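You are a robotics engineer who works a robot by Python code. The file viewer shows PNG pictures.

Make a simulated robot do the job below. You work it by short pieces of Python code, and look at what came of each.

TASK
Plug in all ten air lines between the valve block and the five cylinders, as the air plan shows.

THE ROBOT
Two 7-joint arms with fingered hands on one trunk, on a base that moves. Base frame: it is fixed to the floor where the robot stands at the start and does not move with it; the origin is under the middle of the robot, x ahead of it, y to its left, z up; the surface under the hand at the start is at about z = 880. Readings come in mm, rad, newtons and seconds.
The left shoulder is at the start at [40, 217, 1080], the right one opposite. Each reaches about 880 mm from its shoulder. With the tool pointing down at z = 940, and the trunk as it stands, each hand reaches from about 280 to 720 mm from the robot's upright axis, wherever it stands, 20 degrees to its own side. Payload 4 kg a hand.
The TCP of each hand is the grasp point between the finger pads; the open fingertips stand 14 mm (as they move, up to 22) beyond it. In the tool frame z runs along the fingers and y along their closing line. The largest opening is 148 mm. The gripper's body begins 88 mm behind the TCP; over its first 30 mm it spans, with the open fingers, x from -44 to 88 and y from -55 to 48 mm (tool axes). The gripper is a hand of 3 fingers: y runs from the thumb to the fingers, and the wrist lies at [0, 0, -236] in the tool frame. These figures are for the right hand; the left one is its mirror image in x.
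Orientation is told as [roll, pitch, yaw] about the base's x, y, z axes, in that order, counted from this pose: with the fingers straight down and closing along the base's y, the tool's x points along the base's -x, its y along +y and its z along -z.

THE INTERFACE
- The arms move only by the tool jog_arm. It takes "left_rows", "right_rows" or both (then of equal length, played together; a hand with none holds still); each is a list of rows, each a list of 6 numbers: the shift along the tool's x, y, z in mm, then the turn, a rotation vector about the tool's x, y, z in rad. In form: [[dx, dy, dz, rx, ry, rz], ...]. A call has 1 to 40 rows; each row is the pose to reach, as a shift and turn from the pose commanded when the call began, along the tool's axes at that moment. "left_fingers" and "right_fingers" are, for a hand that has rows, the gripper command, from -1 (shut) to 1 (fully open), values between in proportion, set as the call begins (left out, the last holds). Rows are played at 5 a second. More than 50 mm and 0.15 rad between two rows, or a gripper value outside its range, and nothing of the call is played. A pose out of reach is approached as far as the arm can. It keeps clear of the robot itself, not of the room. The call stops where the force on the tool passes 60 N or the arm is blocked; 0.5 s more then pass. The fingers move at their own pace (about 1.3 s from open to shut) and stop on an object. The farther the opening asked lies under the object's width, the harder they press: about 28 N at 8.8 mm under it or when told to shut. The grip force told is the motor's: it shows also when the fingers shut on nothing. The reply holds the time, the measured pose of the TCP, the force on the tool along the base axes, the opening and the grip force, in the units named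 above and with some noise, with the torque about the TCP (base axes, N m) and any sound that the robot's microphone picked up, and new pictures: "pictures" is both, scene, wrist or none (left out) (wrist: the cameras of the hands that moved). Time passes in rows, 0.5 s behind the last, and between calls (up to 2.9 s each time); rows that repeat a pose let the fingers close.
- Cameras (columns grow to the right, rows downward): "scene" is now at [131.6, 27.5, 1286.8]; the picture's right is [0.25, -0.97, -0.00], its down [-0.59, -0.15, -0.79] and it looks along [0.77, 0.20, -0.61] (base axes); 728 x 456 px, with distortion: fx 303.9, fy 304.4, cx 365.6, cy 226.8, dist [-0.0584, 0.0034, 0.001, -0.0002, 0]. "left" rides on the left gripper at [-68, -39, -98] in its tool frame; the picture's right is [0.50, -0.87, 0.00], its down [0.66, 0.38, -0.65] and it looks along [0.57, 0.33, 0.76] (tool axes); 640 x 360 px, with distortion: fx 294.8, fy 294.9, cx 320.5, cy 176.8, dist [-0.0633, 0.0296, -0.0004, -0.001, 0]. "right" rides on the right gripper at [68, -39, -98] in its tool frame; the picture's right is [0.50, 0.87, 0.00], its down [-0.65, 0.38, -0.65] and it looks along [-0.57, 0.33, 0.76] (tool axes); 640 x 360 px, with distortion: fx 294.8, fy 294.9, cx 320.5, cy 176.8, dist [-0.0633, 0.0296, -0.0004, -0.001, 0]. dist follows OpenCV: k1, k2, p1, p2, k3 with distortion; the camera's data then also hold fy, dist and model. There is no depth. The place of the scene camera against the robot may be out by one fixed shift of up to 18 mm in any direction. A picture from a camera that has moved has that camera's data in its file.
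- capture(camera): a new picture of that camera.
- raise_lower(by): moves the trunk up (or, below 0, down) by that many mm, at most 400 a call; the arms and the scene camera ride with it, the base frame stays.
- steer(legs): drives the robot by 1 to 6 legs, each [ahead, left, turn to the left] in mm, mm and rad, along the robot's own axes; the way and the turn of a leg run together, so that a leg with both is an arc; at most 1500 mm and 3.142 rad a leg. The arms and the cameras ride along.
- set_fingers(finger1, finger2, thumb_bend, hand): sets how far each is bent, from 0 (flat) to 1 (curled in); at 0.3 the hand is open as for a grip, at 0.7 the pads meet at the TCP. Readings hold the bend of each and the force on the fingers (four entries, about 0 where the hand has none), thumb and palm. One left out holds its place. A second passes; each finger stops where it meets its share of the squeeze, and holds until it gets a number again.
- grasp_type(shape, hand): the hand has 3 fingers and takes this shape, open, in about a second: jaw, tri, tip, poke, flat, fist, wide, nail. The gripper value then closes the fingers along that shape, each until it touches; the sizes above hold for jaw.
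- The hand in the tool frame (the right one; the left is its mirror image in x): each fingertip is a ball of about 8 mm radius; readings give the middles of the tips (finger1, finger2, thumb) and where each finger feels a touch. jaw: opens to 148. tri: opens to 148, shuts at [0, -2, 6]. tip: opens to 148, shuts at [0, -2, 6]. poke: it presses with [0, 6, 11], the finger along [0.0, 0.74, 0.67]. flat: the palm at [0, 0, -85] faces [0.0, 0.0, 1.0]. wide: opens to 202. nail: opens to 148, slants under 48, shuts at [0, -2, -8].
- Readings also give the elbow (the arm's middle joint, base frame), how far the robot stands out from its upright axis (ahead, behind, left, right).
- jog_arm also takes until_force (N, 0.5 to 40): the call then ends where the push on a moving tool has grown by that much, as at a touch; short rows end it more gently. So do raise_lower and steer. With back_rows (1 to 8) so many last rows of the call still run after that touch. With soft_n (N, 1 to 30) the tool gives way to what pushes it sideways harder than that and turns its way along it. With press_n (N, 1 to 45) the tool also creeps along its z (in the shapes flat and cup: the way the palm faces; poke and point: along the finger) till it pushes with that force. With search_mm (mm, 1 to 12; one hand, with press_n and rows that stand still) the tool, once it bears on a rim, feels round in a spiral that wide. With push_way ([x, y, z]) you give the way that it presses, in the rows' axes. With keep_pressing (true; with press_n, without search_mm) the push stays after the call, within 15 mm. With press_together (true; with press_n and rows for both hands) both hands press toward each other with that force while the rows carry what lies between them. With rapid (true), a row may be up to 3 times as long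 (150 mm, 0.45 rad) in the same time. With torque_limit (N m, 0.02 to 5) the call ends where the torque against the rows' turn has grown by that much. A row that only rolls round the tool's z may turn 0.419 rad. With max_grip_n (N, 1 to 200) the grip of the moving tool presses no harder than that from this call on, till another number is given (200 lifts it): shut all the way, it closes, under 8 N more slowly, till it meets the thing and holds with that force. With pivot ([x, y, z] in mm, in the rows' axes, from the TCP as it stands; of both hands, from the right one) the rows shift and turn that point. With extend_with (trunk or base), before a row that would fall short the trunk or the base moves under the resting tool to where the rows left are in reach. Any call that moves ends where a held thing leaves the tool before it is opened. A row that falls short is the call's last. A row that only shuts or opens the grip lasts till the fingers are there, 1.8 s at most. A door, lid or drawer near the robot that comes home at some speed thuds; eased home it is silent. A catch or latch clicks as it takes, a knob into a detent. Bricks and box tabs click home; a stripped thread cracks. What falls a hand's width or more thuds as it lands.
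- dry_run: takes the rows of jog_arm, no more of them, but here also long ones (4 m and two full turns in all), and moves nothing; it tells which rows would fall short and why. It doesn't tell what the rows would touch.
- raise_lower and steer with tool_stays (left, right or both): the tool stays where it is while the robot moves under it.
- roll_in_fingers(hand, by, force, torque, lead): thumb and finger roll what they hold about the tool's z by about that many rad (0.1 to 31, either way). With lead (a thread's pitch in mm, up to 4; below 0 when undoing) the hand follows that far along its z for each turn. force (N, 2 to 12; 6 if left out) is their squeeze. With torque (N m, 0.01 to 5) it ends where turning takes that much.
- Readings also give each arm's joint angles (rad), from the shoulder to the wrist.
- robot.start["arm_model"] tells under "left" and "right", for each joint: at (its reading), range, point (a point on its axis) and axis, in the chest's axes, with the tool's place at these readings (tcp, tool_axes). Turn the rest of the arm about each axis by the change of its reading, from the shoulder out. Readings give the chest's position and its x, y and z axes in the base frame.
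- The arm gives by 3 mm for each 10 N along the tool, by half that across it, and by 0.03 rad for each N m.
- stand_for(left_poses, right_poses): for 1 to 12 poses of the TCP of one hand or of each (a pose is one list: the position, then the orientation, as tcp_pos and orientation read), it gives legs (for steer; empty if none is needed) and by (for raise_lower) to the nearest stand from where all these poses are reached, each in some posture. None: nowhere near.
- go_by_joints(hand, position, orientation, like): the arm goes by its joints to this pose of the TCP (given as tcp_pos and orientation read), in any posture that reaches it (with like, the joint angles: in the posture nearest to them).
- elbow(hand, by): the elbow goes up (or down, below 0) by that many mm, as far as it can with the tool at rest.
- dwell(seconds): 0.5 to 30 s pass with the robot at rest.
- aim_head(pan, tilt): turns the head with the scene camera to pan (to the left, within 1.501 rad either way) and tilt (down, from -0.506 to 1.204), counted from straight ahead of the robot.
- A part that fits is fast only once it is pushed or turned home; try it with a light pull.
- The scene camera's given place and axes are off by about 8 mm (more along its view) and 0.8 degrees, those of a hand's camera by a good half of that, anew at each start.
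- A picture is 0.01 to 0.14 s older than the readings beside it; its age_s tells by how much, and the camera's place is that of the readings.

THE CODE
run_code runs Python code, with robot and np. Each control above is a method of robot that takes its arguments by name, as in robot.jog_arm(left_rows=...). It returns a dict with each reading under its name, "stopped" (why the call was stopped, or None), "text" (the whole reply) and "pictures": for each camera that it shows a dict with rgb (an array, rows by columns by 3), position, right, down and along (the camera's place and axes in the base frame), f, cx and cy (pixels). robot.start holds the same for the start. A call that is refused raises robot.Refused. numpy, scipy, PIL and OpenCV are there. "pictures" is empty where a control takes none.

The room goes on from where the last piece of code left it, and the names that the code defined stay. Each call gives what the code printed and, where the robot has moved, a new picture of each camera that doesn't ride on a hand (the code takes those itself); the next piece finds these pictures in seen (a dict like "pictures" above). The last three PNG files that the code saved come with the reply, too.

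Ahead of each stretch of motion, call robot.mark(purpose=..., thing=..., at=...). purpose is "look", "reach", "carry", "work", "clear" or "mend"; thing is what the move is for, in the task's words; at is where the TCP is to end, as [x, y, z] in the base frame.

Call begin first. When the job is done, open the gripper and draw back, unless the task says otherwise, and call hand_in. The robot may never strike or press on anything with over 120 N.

Request:
begin()

```text
The code runs in /workdir/runs/start0.
clock: 0.0
left_tcp_pos: [527.6, 325.8, 1230.2]
left_orientation: [0.0, 0.0, -0.001]
left_ft_force: [0.9, 0.4, 0.5]
left_wrist_torque: [0.01, 0.01, -0.02]
left_grip_width: 147.9
left_gripper_force: 0.1
left_shape: jaw
left_bend: [0.3, 0.3, 0.3]
left_finger forces: [0.1, 0.0, 0.0, 0.0, 0.0, 0.0]
left_fingertips: [[-70.9, 40.6, 6.0], [70.4, 40.4, 5.7], [0.0, -82.6, 5.5]]
left_joint angles: [2.463, 0.375, -2.391, 0.66, -1.868, 2.637, -2.555]
left_elbow: [276.3, 332.2, 1338.7]
right_tcp_pos: [366.8, -110.7, 1150.2]
right_orientation: [0.0, 0.002, -0.001]
right_ft_force: [0.9, -0.6, 0.3]
right_wrist_torque: [0.02, 0.03, 0.04]
right_grip_width: 148.2
right_gripper_force: 0.1
right_shape: jaw
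right_bend: [0.3, 0.3, 0.3]
right_finger forces: [0.0, 0.0, 0.1, 0.0, 0.1, 0.1]
right_fingertips: [[70.9, 41.7, 6.3], [-71.2, 41.3, 5.9], [-1.0, -81.8, 5.8]]
right_joint angles: [2.161, 0.485, -1.318, 1.775, -1.897, 2.499, 2.07]
right_elbow: [313.4, -359.1, 1270.8]
trunk travel left (down, up): [-250.0, 256.0]
robot x, y, heading: [0.7, 2.5, -0.003]
stands out: [622.0, 276.0, 407.0, 429.0]
chest position: [4.9, 1.4, 1080.8]
chest axes: [[1.0, 0.0, -0.0043], [0.0, 1.0, -0.0004], [0.0043, 0.0004, 1.0]]
head pan, tilt: [0.25, 0.651]
at 0 s; pictures: scene
```

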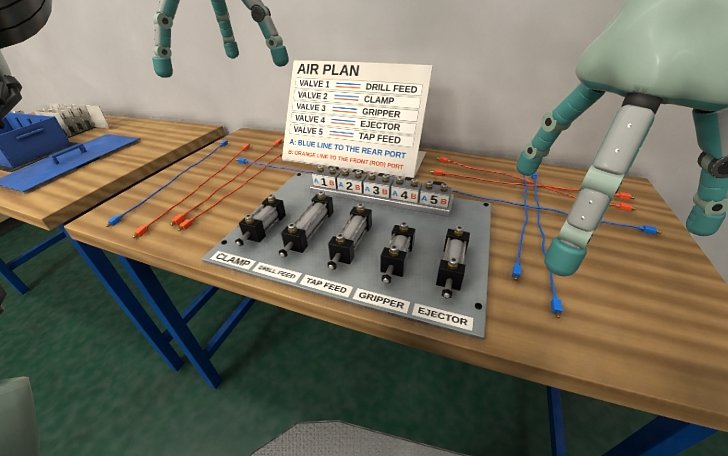

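```python
import cv2, json
from PIL import Image
print(robot.start.keys())
print(robot.start['text'] if 'text' in robot.start else '')
print(json.dumps(robot.start['arm_model']) if 'arm_model' in robot.start else '')
s=robot.capture(camera='scene')
print(s.keys())
p=s['pictures']['scene']
print({k:v for k,v in p.items() if k!='rgb'})
Image.fromarray(p['rgb']).resize((728*2,456*2),Image.LANCZOS).save('s.png')
for c in ['left','right']:
    q=robot.capture(camera=c)['pictures'][c]
    print({k:v for k,v in q.items() if k!='rgb'})
    Image.fromarray(q['rgb']).resize((1280,720),Image.LANCZOS).save(c+'.png')
```

```text
dict_keys(['stopped', 'text', 'clock', 'left_tcp_pos', 'left_orientation', 'left_ft_force', 'left_wrist_torque', 'left_grip_width', 'left_gripper_force', 'left_shape', 'left_bend', 'left_finger forces', 'left_fingertips', 'left_joint angles', 'left_elbow', 'right_tcp_pos', 'right_orientation', 'right_ft_force', 'right_wrist_torque', 'right_grip_width', 'right_gripper_force', 'right_shape', 'right_bend', 'right_finger forces', 'right_fingertips', 'right_joint angles', 'right_elbow', 'trunk travel left (down, up)', 'robot x, y, heading', 'stands out', 'chest position', 'chest axes', 'head pan, tilt', 'pictures', 'arm_model'])
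clock: 0.0
left_tcp_pos: [527.6, 325.8, 1230.2]
left_orientation: [0.0, 0.0, -0.001]
left_ft_force: [0.9, 0.4, 0.5]
left_wrist_torque: [0.01, 0.01, -0.02]
left_grip_width: 147.9
left_gripper_force: 0.1
left_shape: jaw
left_bend: [0.3, 0.3, 0.3]
left_finger forces: [0.1, 0.0, 0.0, 0.0, 0.0, 0.0]
left_fingertips: [[-70.9, 40.6, 6.0], [70.4, 40.4, 5.7], [0.0, -82.6, 5.5]]
left_joint angles: [2.463, 0.375, -2.391, 0.66, -1.868, 2.637, -2.555]
left_elbow: [276.3, 332.2, 1338.7]
right_tcp_pos: [366.8, -110.7, 1150.2]
right_orientation: [0.0, 0.002, -0.001]
right_ft_force: [0.9, -0.6, 0.3]
right_wrist_torque: [0.02, 0.03, 0.04]
right_grip_width: 148.2
right_gripper_force: 0.1
right_shape: jaw
right_bend: [0.3, 0.3, 0.3]
right_finger forces: [0.0, 0.0, 0.1, 0.0, 0.1, 0.1]
right_fingertips: [[70.9, 41.7, 6.3], [-71.2, 41.3, 5.9], [-1.0, -81.8, 5.8]]
right_joint angles: [2.161, 0.485, -1.318, 1.775, -1.897, 2.499, 2.07]
right_elbow: [313.4, -359.1, 1270.8]
trunk travel left (down, up): [-250.0, 256.0]
robot x, y, heading: [0.7, 2.5, -0.003]
stands out: [622.0, 276.0, 407.0, 429.0]
chest position: [4.9, 1.4, 1080.8]
chest axes: [[1.0, 0.0, -0.0043], [0.0, 1.0, -0.0004], [0.0043, 0.0004, 1.0]]
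head pan, tilt: [0.25, 0.651]
{"left": {"at": [2.46179, 0.37559, -2.3904, 0.65956, -1.8682, 2.63632, -2.55586], "range": [[-1.15192, 2.96706], [-0.40143, 2.56563], [-2.56563, 2.56563], [0.03491, 2.51327], [-2.86234, 2.86234], [-2.86234, 2.86234], [-3.00197, 3.00197]], "point": [[35.3, 146.0, 1.0], [35.3, 216.1, 1.1], [99.1, 256.3, 80.6], [269.6, 330.9, 258.4], [343.5, 343.9, 314.8], [514.5, 325.1, 392.9], [515.0, 325.1, 337.9]], "axis": [[0.0, -1.0, -0.0004], [-0.7804, -0.0002, 0.6252], [-0.5817, -0.3665, -0.7262], [0.3651, 0.6802, -0.6357], [-0.9051, 0.0994, -0.4134], [-0.7258, 0.4784, 0.4943], [-0.0082, -0.0002, 1.0]], "slides": [false, false, false, false, false, false, false], "tcp": [516.4, 325.1, 157.2], "tool_axes": [[-1.0, -0.0003, -0.0082], [-0.0003, 1.0, 0.0002], [0.0082, 0.0002, -1.0]]}, "right": {"at": [2.16159, 0.48538, -1.31685, 1.775, -1.89682, 2.50001, 2.06909], "range": [[-1.15192, 2.96706], [-0.40143, 2.56563], [-2.56563, 2.56563], [0.03491, 2.51327], [-2.86234, 2.86234], [-2.86234, 2.86234], [-3.00197, 3.00197]], "point": [[35.3, -146.8, 0.9], [35.3, -217.0, 0.9], [115.6, -268.1, 55.2], [309.9, -361.7, 195.8], [339.9, -287.3, 244.4], [355.0, -111.1, 310.8], [355.4, -111.1, 255.8]], "axis": [[0.0, -1.0, -0.0004], [0.5605, 0.0003, -0.8281], [0.7325, -0.4667, 0.4956], [-0.6396, -0.2225, 0.7358], [0.0797, 0.9328, 0.3514], [-0.4099, 0.7608, -0.5032], [0.0077, 0.0002, -1.0]], "slides": [false, false, false, false, false, false, false], "tcp": [356.8, -111.1, 75.1], "tool_axes": [[-1.0, 0.0001, -0.0077], [0.0001, 1.0, 0.0002], [0.0077, 0.0002, -1.0]]}}
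dict_keys(['stopped', 'text', 'taken', 'pictures'])
{'position': array([ 131.6,   27.5, 1286.8]), 'right': array([ 2.468e-01, -9.691e-01, -7.000e-04]), 'down': array([-0.5902, -0.1497, -0.7933]), 'along': array([ 0.7687,  0.1962, -0.6088]), 'f': 303.9, 'cx': 365.6, 'cy': 226.8, 'fy': 304.4, 'dist': array([-0.0584,  0.0034,  0.001 , -0.0002,  0.    ]), 'model': 'radial', 'age_s': 0.024}
{'position': array([ 597.2,  287.3, 1330.1]), 'right': array([-5.004e-01, -8.658e-01,  3.000e-04]), 'down': array([-0.6545,  0.3785,  0.6545]), 'along': array([-0.5667,  0.3274, -0.756 ]), 'f': 294.8, 'cx': 320.5, 'cy': 176.8, 'fy': 294.9, 'dist': array([-0.0633,  0.0296, -0.0004, -0.001 ,  0.    ]), 'model': 'radial', 'age_s': 0.017}
{'position': array([ 298.1, -150.5, 1248. ]), 'right': array([-5.016e-01,  8.651e-01,  8.000e-04]), 'down': array([0.6556, 0.3795, 0.6527]), 'along': array([ 0.5643,  0.3279, -0.7576]), 'f': 294.8, 'cx': 320.5, 'cy': 176.8, 'fy': 294.9, 'dist': array([-0.0633,  0.0296, -0.0004, -0.001 ,  0.    ]), 'model': 'radial', 'age_s': 0.02}
at 0 s; pictures: s.png, left.png, right.png
```

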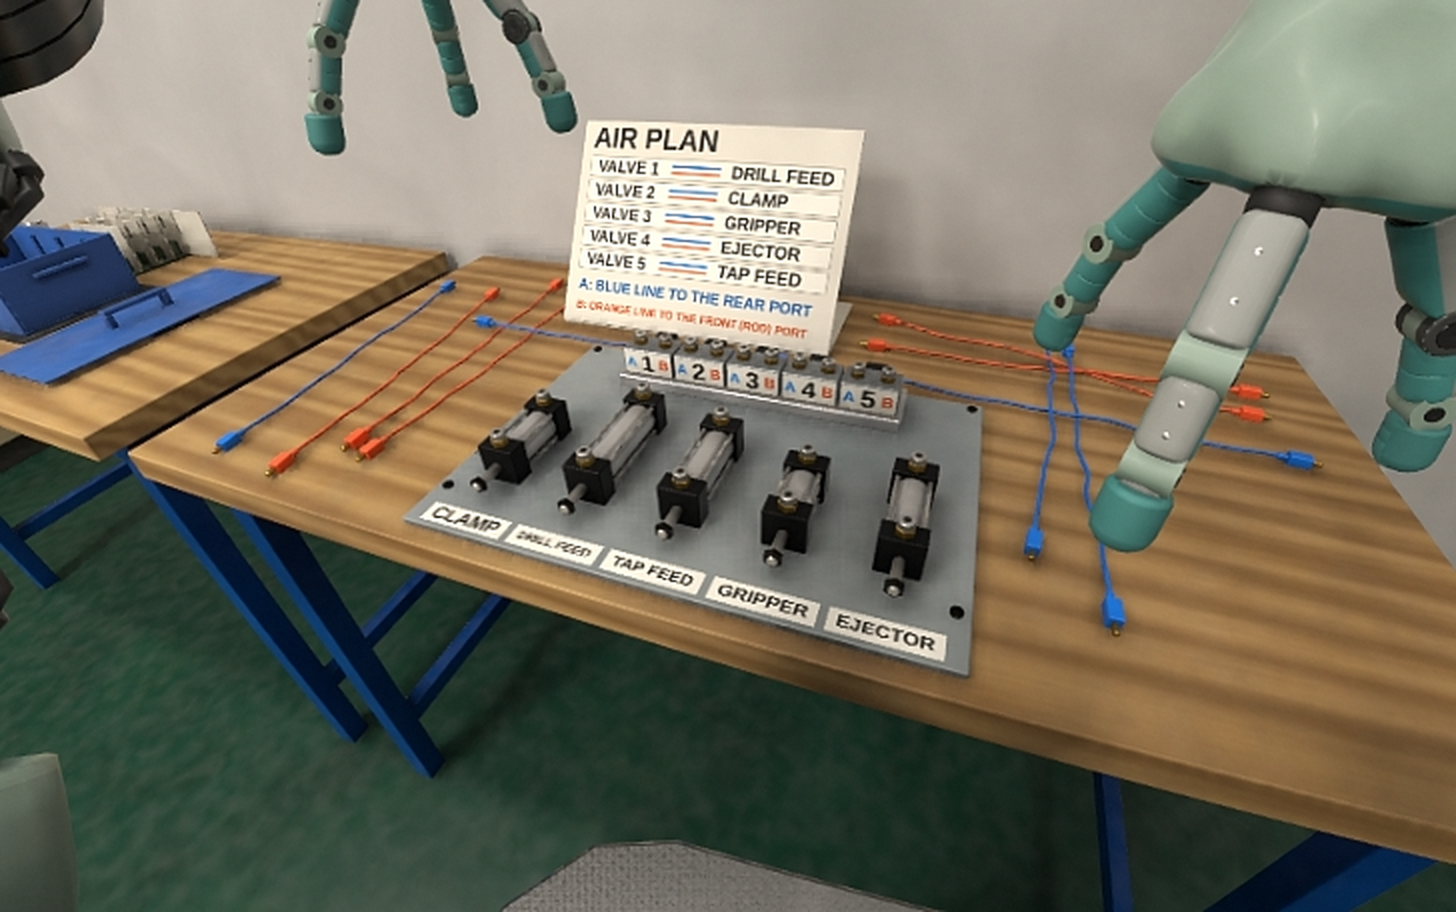

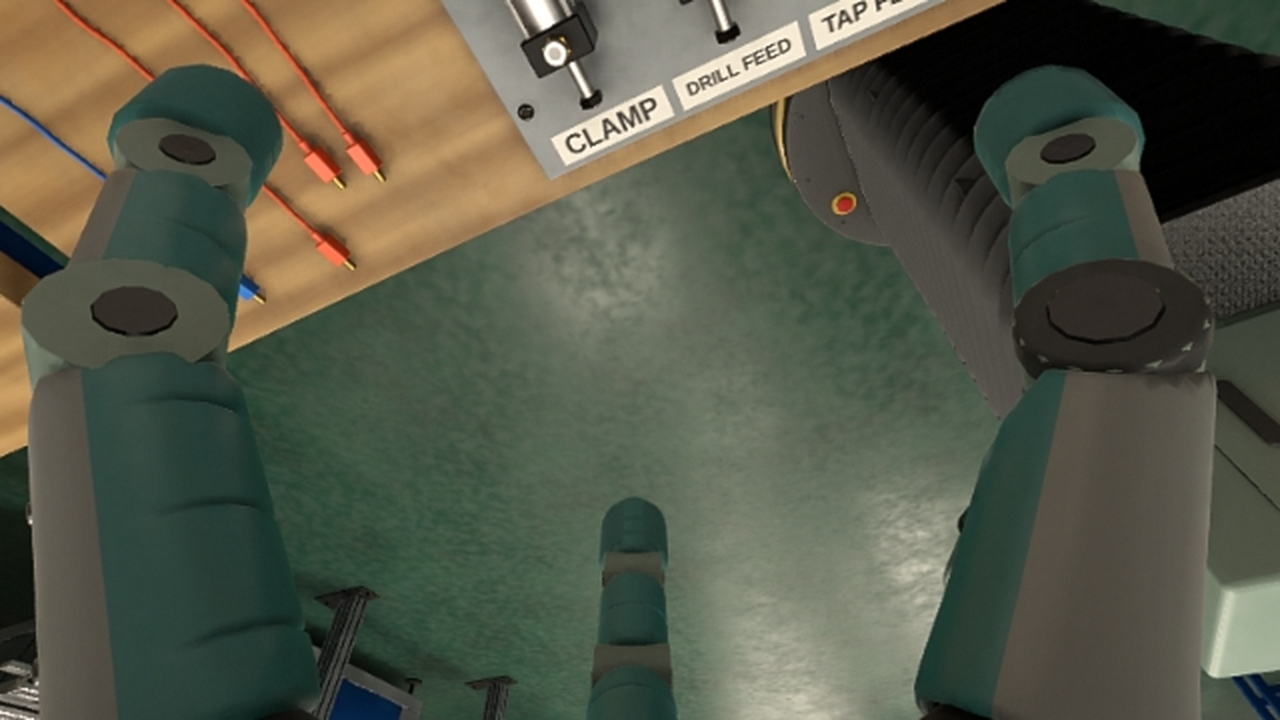

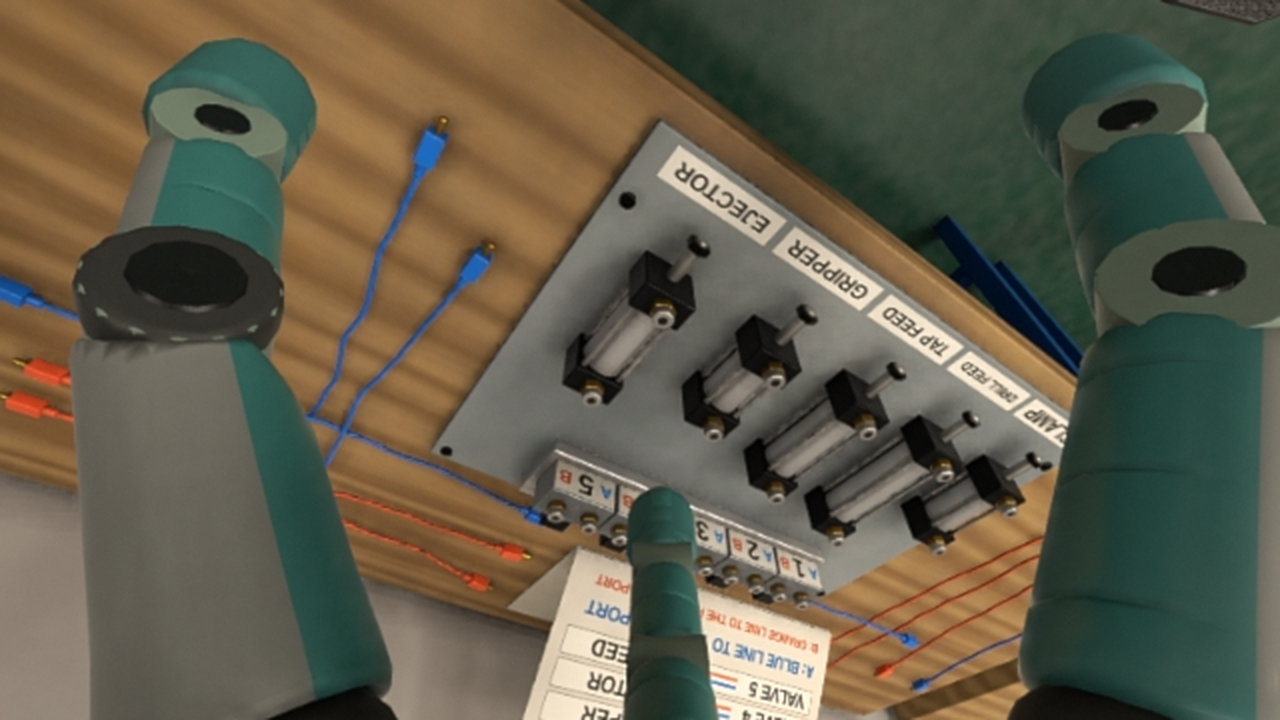

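```python
import time
from scipy.spatial.transform import Rotation as Rot
def cap(cam,n=1):
    acc=None
    for i in range(n):
        p=robot.capture(camera=cam)['pictures'][cam]
        acc=p['rgb'].astype(float) if acc is None else acc+p['rgb']
    p=dict(p); p['rgb']=np.clip(acc/n+0.5,0,255).astype(np.uint8); p['rgbf']=acc/n
    return p
def Kd(p):
    return np.array([[p['f'],0,p['cx']],[0,p['fy'],p['cy']],[0,0,1.]]),np.array(p['dist'],float)
def Rc(p):
    R=np.array([p['right'],p['down'],p['along']],float).T
    u,s,v=np.linalg.svd(R); return u@v
def ray(p,uv):
    K,d=Kd(p)
    uv=np.array(uv,float).reshape(-1,1,2)
    n=cv2.undistortPointsIter(uv,K,d,None,None,(cv2.TERM_CRITERIA_COUNT|cv2.TERM_CRITERIA_EPS,50,1e-10)).reshape(-1,2)
    v=np.c_[n,np.ones(len(n))]@Rc(p).T
    return v/np.linalg.norm(v,axis=1,keepdims=True)
def onz(p,uv,z):
    v=ray(p,uv); o=np.array(p['position'],float)
    t=(z-o[2])/v[:,2]
    r=o+v*t[:,None]
    return r[0] if np.ndim(uv)==1 else r
def proj(p,X):
    K,d=Kd(p); X=np.array(X,float); sh=X.shape
    c=(X.reshape(-1,3)-p['position'])@Rc(p)
    x=c[:,0]/c[:,2]; y=c[:,1]/c[:,2]; r2=x*x+y*y
    k=1+d[0]*r2+d[1]*r2*r2+d[4]*r2**3
    xd=x*k+2*d[2]*x*y+d[3]*(r2+2*x*x); yd=y*k+d[2]*(r2+2*y*y)+2*d[3]*x*y
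    o=np.c_[K[0,0]*xd+K[0,2],K[1,1]*yd+K[1,2]]
    o[(c[:,2]<=0)|(r2>4)]=-1000
    return o.reshape(sh[:-1]+(2,))
def tri(obs):
    A=np.zeros((3,3)); b=np.zeros(3)
    for p,uv in obs:
        v=ray(p,uv)[0]; M=np.eye(3)-np.outer(v,v); A+=M; b+=M@p['position']
    X=np.linalg.solve(A,b)
    return X,[np.round(proj(p,X)-uv,1) for p,uv in obs]
def crop(p,x0,y0,x1,y1,s,name=None,grid=10,marks=None):
    im=cv2.resize(p['rgb'][y0:y1,x0:x1],None,fx=s,fy=s,interpolation=cv2.INTER_CUBIC)
    im=np.ascontiguousarray(im)
    if grid:
        for x in range((x0+grid-1)//grid*grid,x1,grid):
            u=int((x-x0+0.5)*s); cv2.line(im,(u,0),(u,8),(255,255,0),1); cv2.putText(im,str(x),(u-12,20),0,0.4,(255,255,0),1)
        for y in range((y0+grid-1)//grid*grid,y1,grid):
            u=int((y-y0+0.5)*s); cv2.line(im,(0,u),(8,u),(255,255,0),1); cv2.putText(im,str(y),(10,u+4),0,0.4,(255,255,0),1)
    if marks is not None:
        for m in np.array(marks).reshape(-1,2):
            cv2.drawMarker(im,(int(round((m[0]-x0+0.5)*s-0.5)),int(round((m[1]-y0+0.5)*s-0.5))),(0,255,0),cv2.MARKER_CROSS,9,1)
    if name: Image.fromarray(im).save(name)
    return im
def top(p,z,x0,x1,y0,y1,s=1.0,name=None,grid=50):
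    # picture: up = +x, left = +y
    xs=np.arange(x1,x0,-1/s); ys=np.arange(y1,y0,-1/s)
    X,Y=np.meshgrid(xs,ys,indexing='ij')
    uv=proj(p,np.stack([X,Y,np.full_like(X,z)],-1)).astype(np.float32)
    im=cv2.remap(p['rgb'],uv[...,0],uv[...,1],cv2.INTER_CUBIC)
    if grid:
        for x in np.arange(np.ceil(x0/grid)*grid,x1,grid):
            v=int((x1-x)*s); cv2.line(im,(0,v),(10,v),(255,255,0),1); cv2.putText(im,str(int(x)),(12,v+4),0,0.4,(255,255,0),1)
            for y in np.arange(np.ceil(y0/grid)*grid,y1,grid):
                cv2.circle(im,(int((y1-y)*s),v),1,(255,255,0),-1)
        for y in np.arange(np.ceil(y0/grid)*grid,y1,grid):
            u=int((y1-y)*s); cv2.line(im,(u,0),(u,10),(255,255,0),1); cv2.putText(im,str(int(y)),(u-12,22),0,0.4,(255,255,0),1)
    if name: Image.fromarray(im).save(name)
    return im
t=time.time()
S0=cap('scene',8); R0=cap('right',8); L0=cap('left',8)
print(time.time()-t)
top(S0,880,300,950,-550,850,1.1,'a.png')
crop(S0,200,150,500,340,5,'b.png',grid=20)
top(R0,880,300,950,-550,850,1.1,'c.png');
```

```text
8.598133325576782
at 0 s; pictures: a.png, b.png, c.png
```

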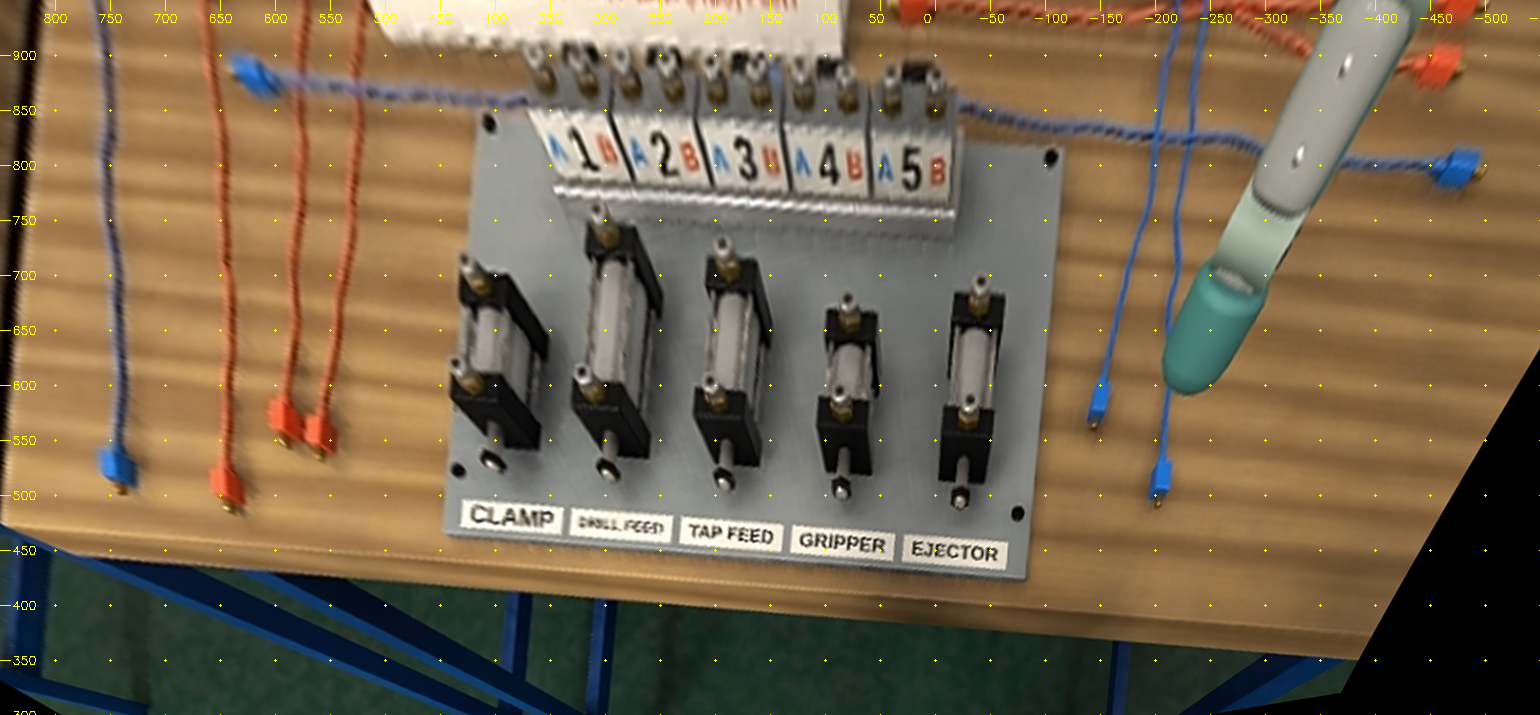

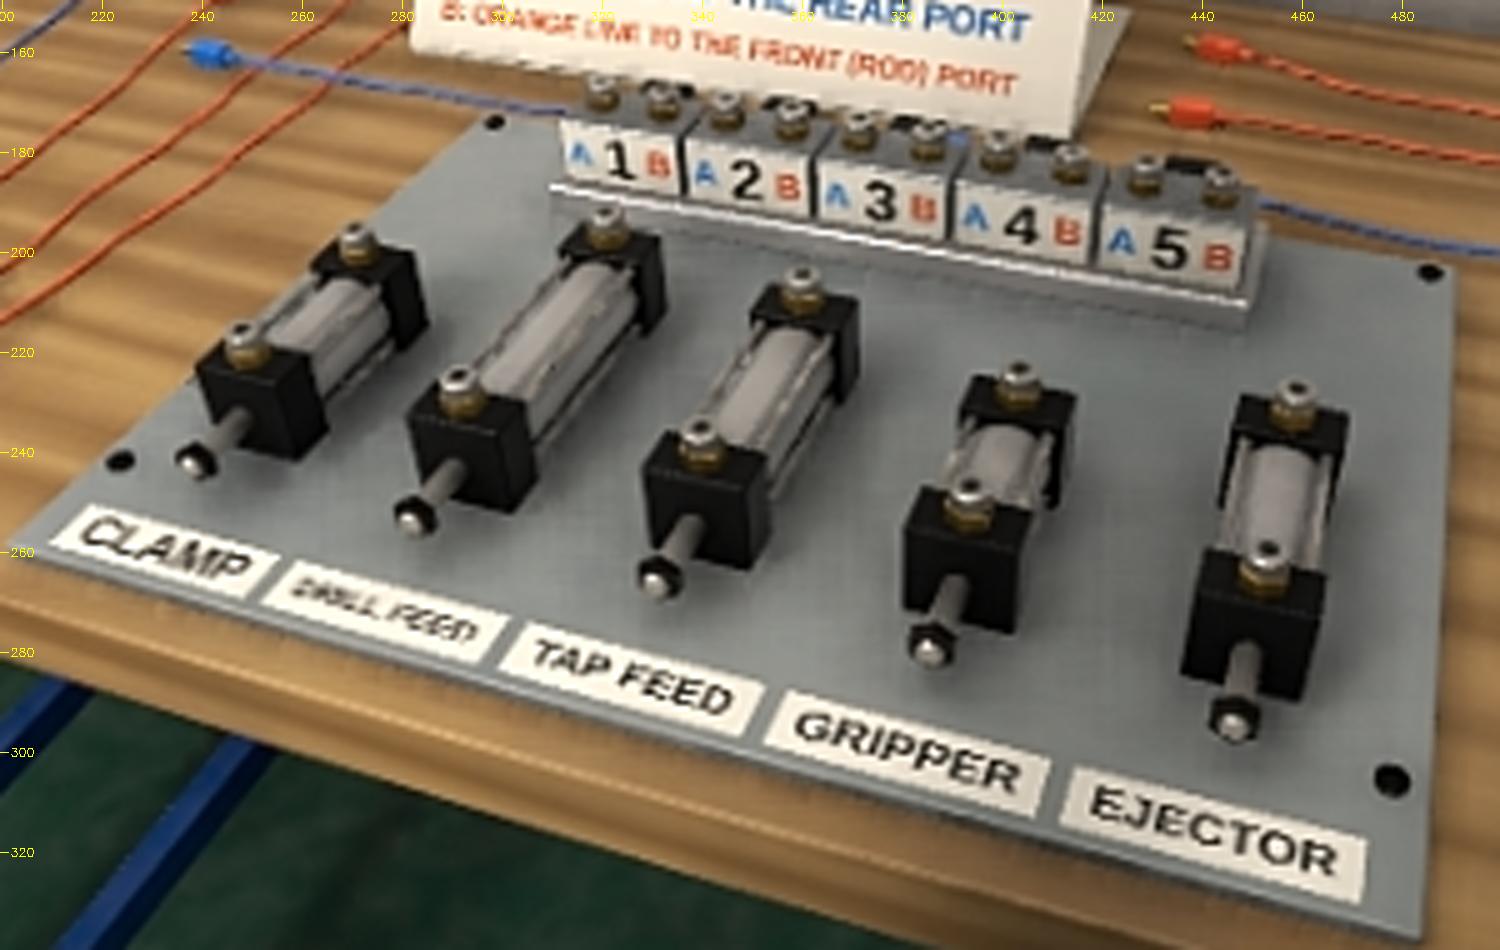

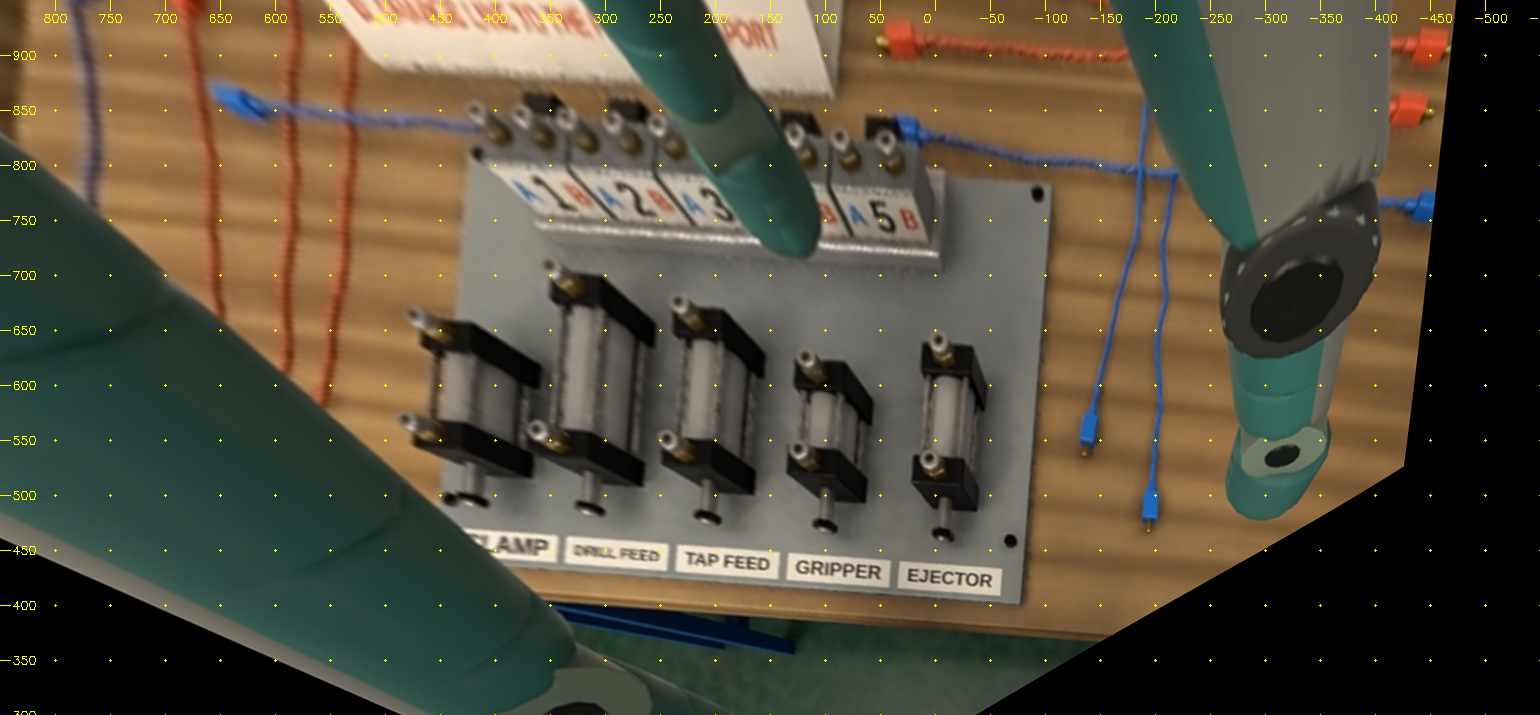

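```python
top(S0,880,350,1250,-650,950,0.95,'a.png')
a=crop(R0,190,40,270,160,8)
b=crop(L0,110,50,210,170,8)
Image.fromarray(np.hstack([a,b])).save('b.png')
a=crop(R0,270,110,370,210,8)
b=crop(L0,240,0,340,100,8)
Image.fromarray(np.hstack([a,b])).save('c.png')
```

```text
at 0 s; pictures: a.png, b.png, c.png
```

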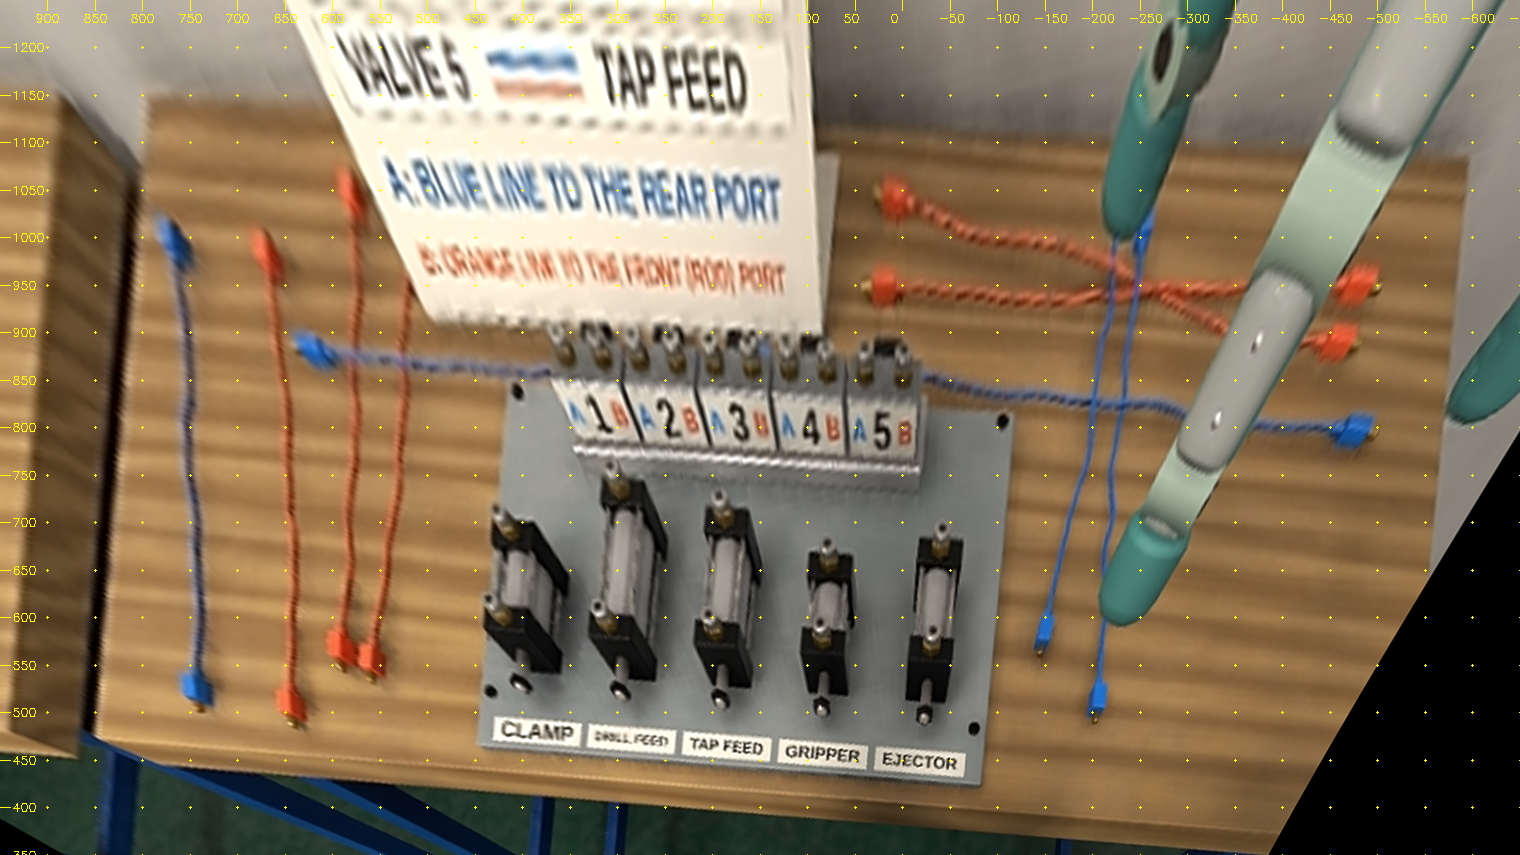

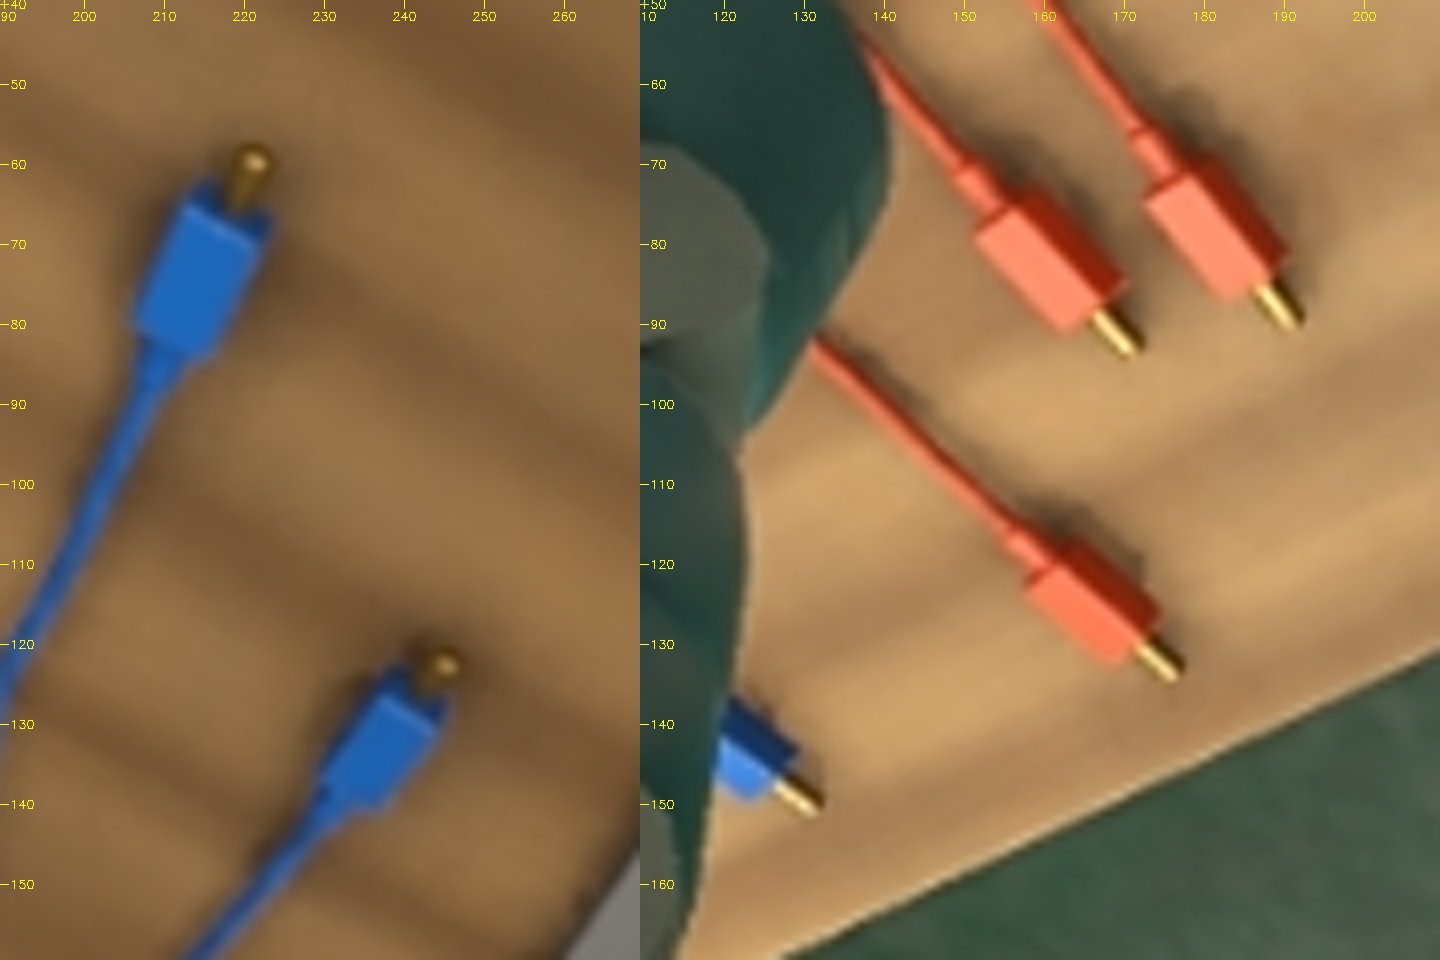

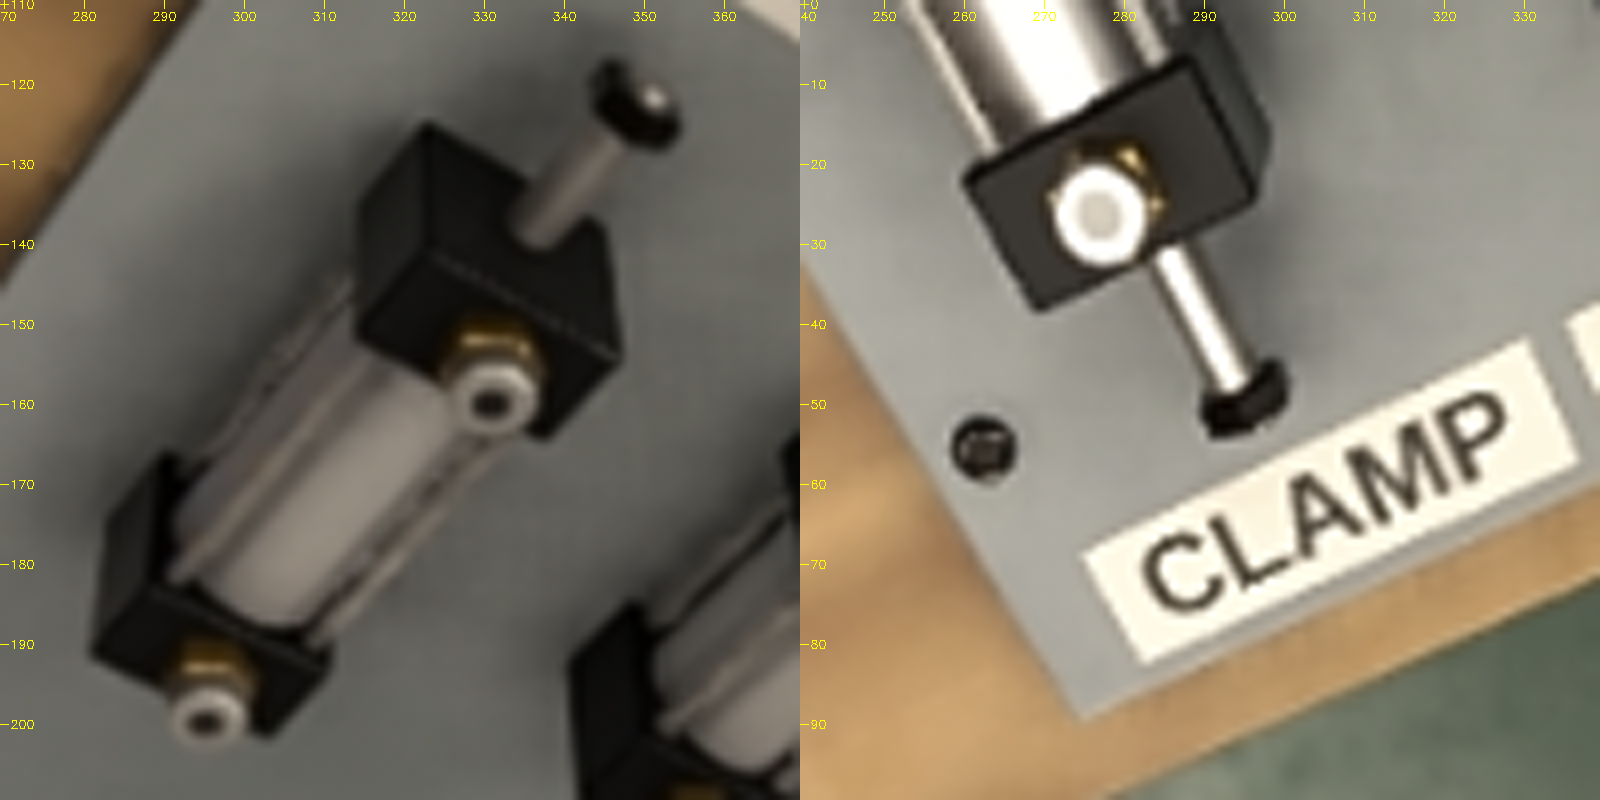

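```python
pts={'tl':(151.3,79.2),'tr':(157.2,74.9),'br':(168.7,85.9),'bl':(162.6,91.0)}
P={k:onz(L0,v,892) for k,v in pts.items()}
print({k:v.round(1) for k,v in P.items()})
print(np.linalg.norm(P['tl']-P['bl']),np.linalg.norm(P['tr']-P['br']),np.linalg.norm(P['bl']-P['br']))
print('pin',onz(L0,(166.5,88.7),886),onz(L0,(171.6,93.7),886))
pts={'tl':(206,79.5),'tr':(215.5,84.5),'br':(222.2,69.8),'bl':(213,64.8)}
P={k:onz(R0,v,892) for k,v in pts.items()}
print({k:v.round(1) for k,v in P.items()})
print(np.linalg.norm(P['tl']-P['bl']),np.linalg.norm(P['tr']-P['br']),np.linalg.norm(P['bl']-P['br']))
crop(S0,490,0,728,290,4,'a.png',grid=20)
a=crop(R0,130,180,210,280,8); b=crop(S0,200,140,300,200,8)
Image.fromarray(np.hstack([a,np.vstack([b,np.zeros((320,800,3),np.uint8)])])).save('b.png')
crop(L0,360,0,640,360,3,'c.png',grid=20);
```

```text
{'tl': array([573.8, 604.1, 892. ]), 'tr': array([573.7, 590.6, 892. ]), 'br': array([552. , 589.1, 892. ]), 'bl': array([551.1, 604.3, 892. ])}
22.60841071125212 21.671675228119067 15.220517789900542
pin [549.96865921 599.99380725 886.        ] [539.68121094 599.52894312 886.        ]
{'tl': array([ 495.9, -201.4,  892. ]), 'tr': array([ 496.4, -188.9,  892. ]), 'br': array([ 473.9, -187.5,  892. ]), 'bl': array([ 473.5, -199.2,  892. ])}
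22.57256471161693 22.57684916669266 11.788204789298716
at 0 s; pictures: a.png, b.png, c.png
```

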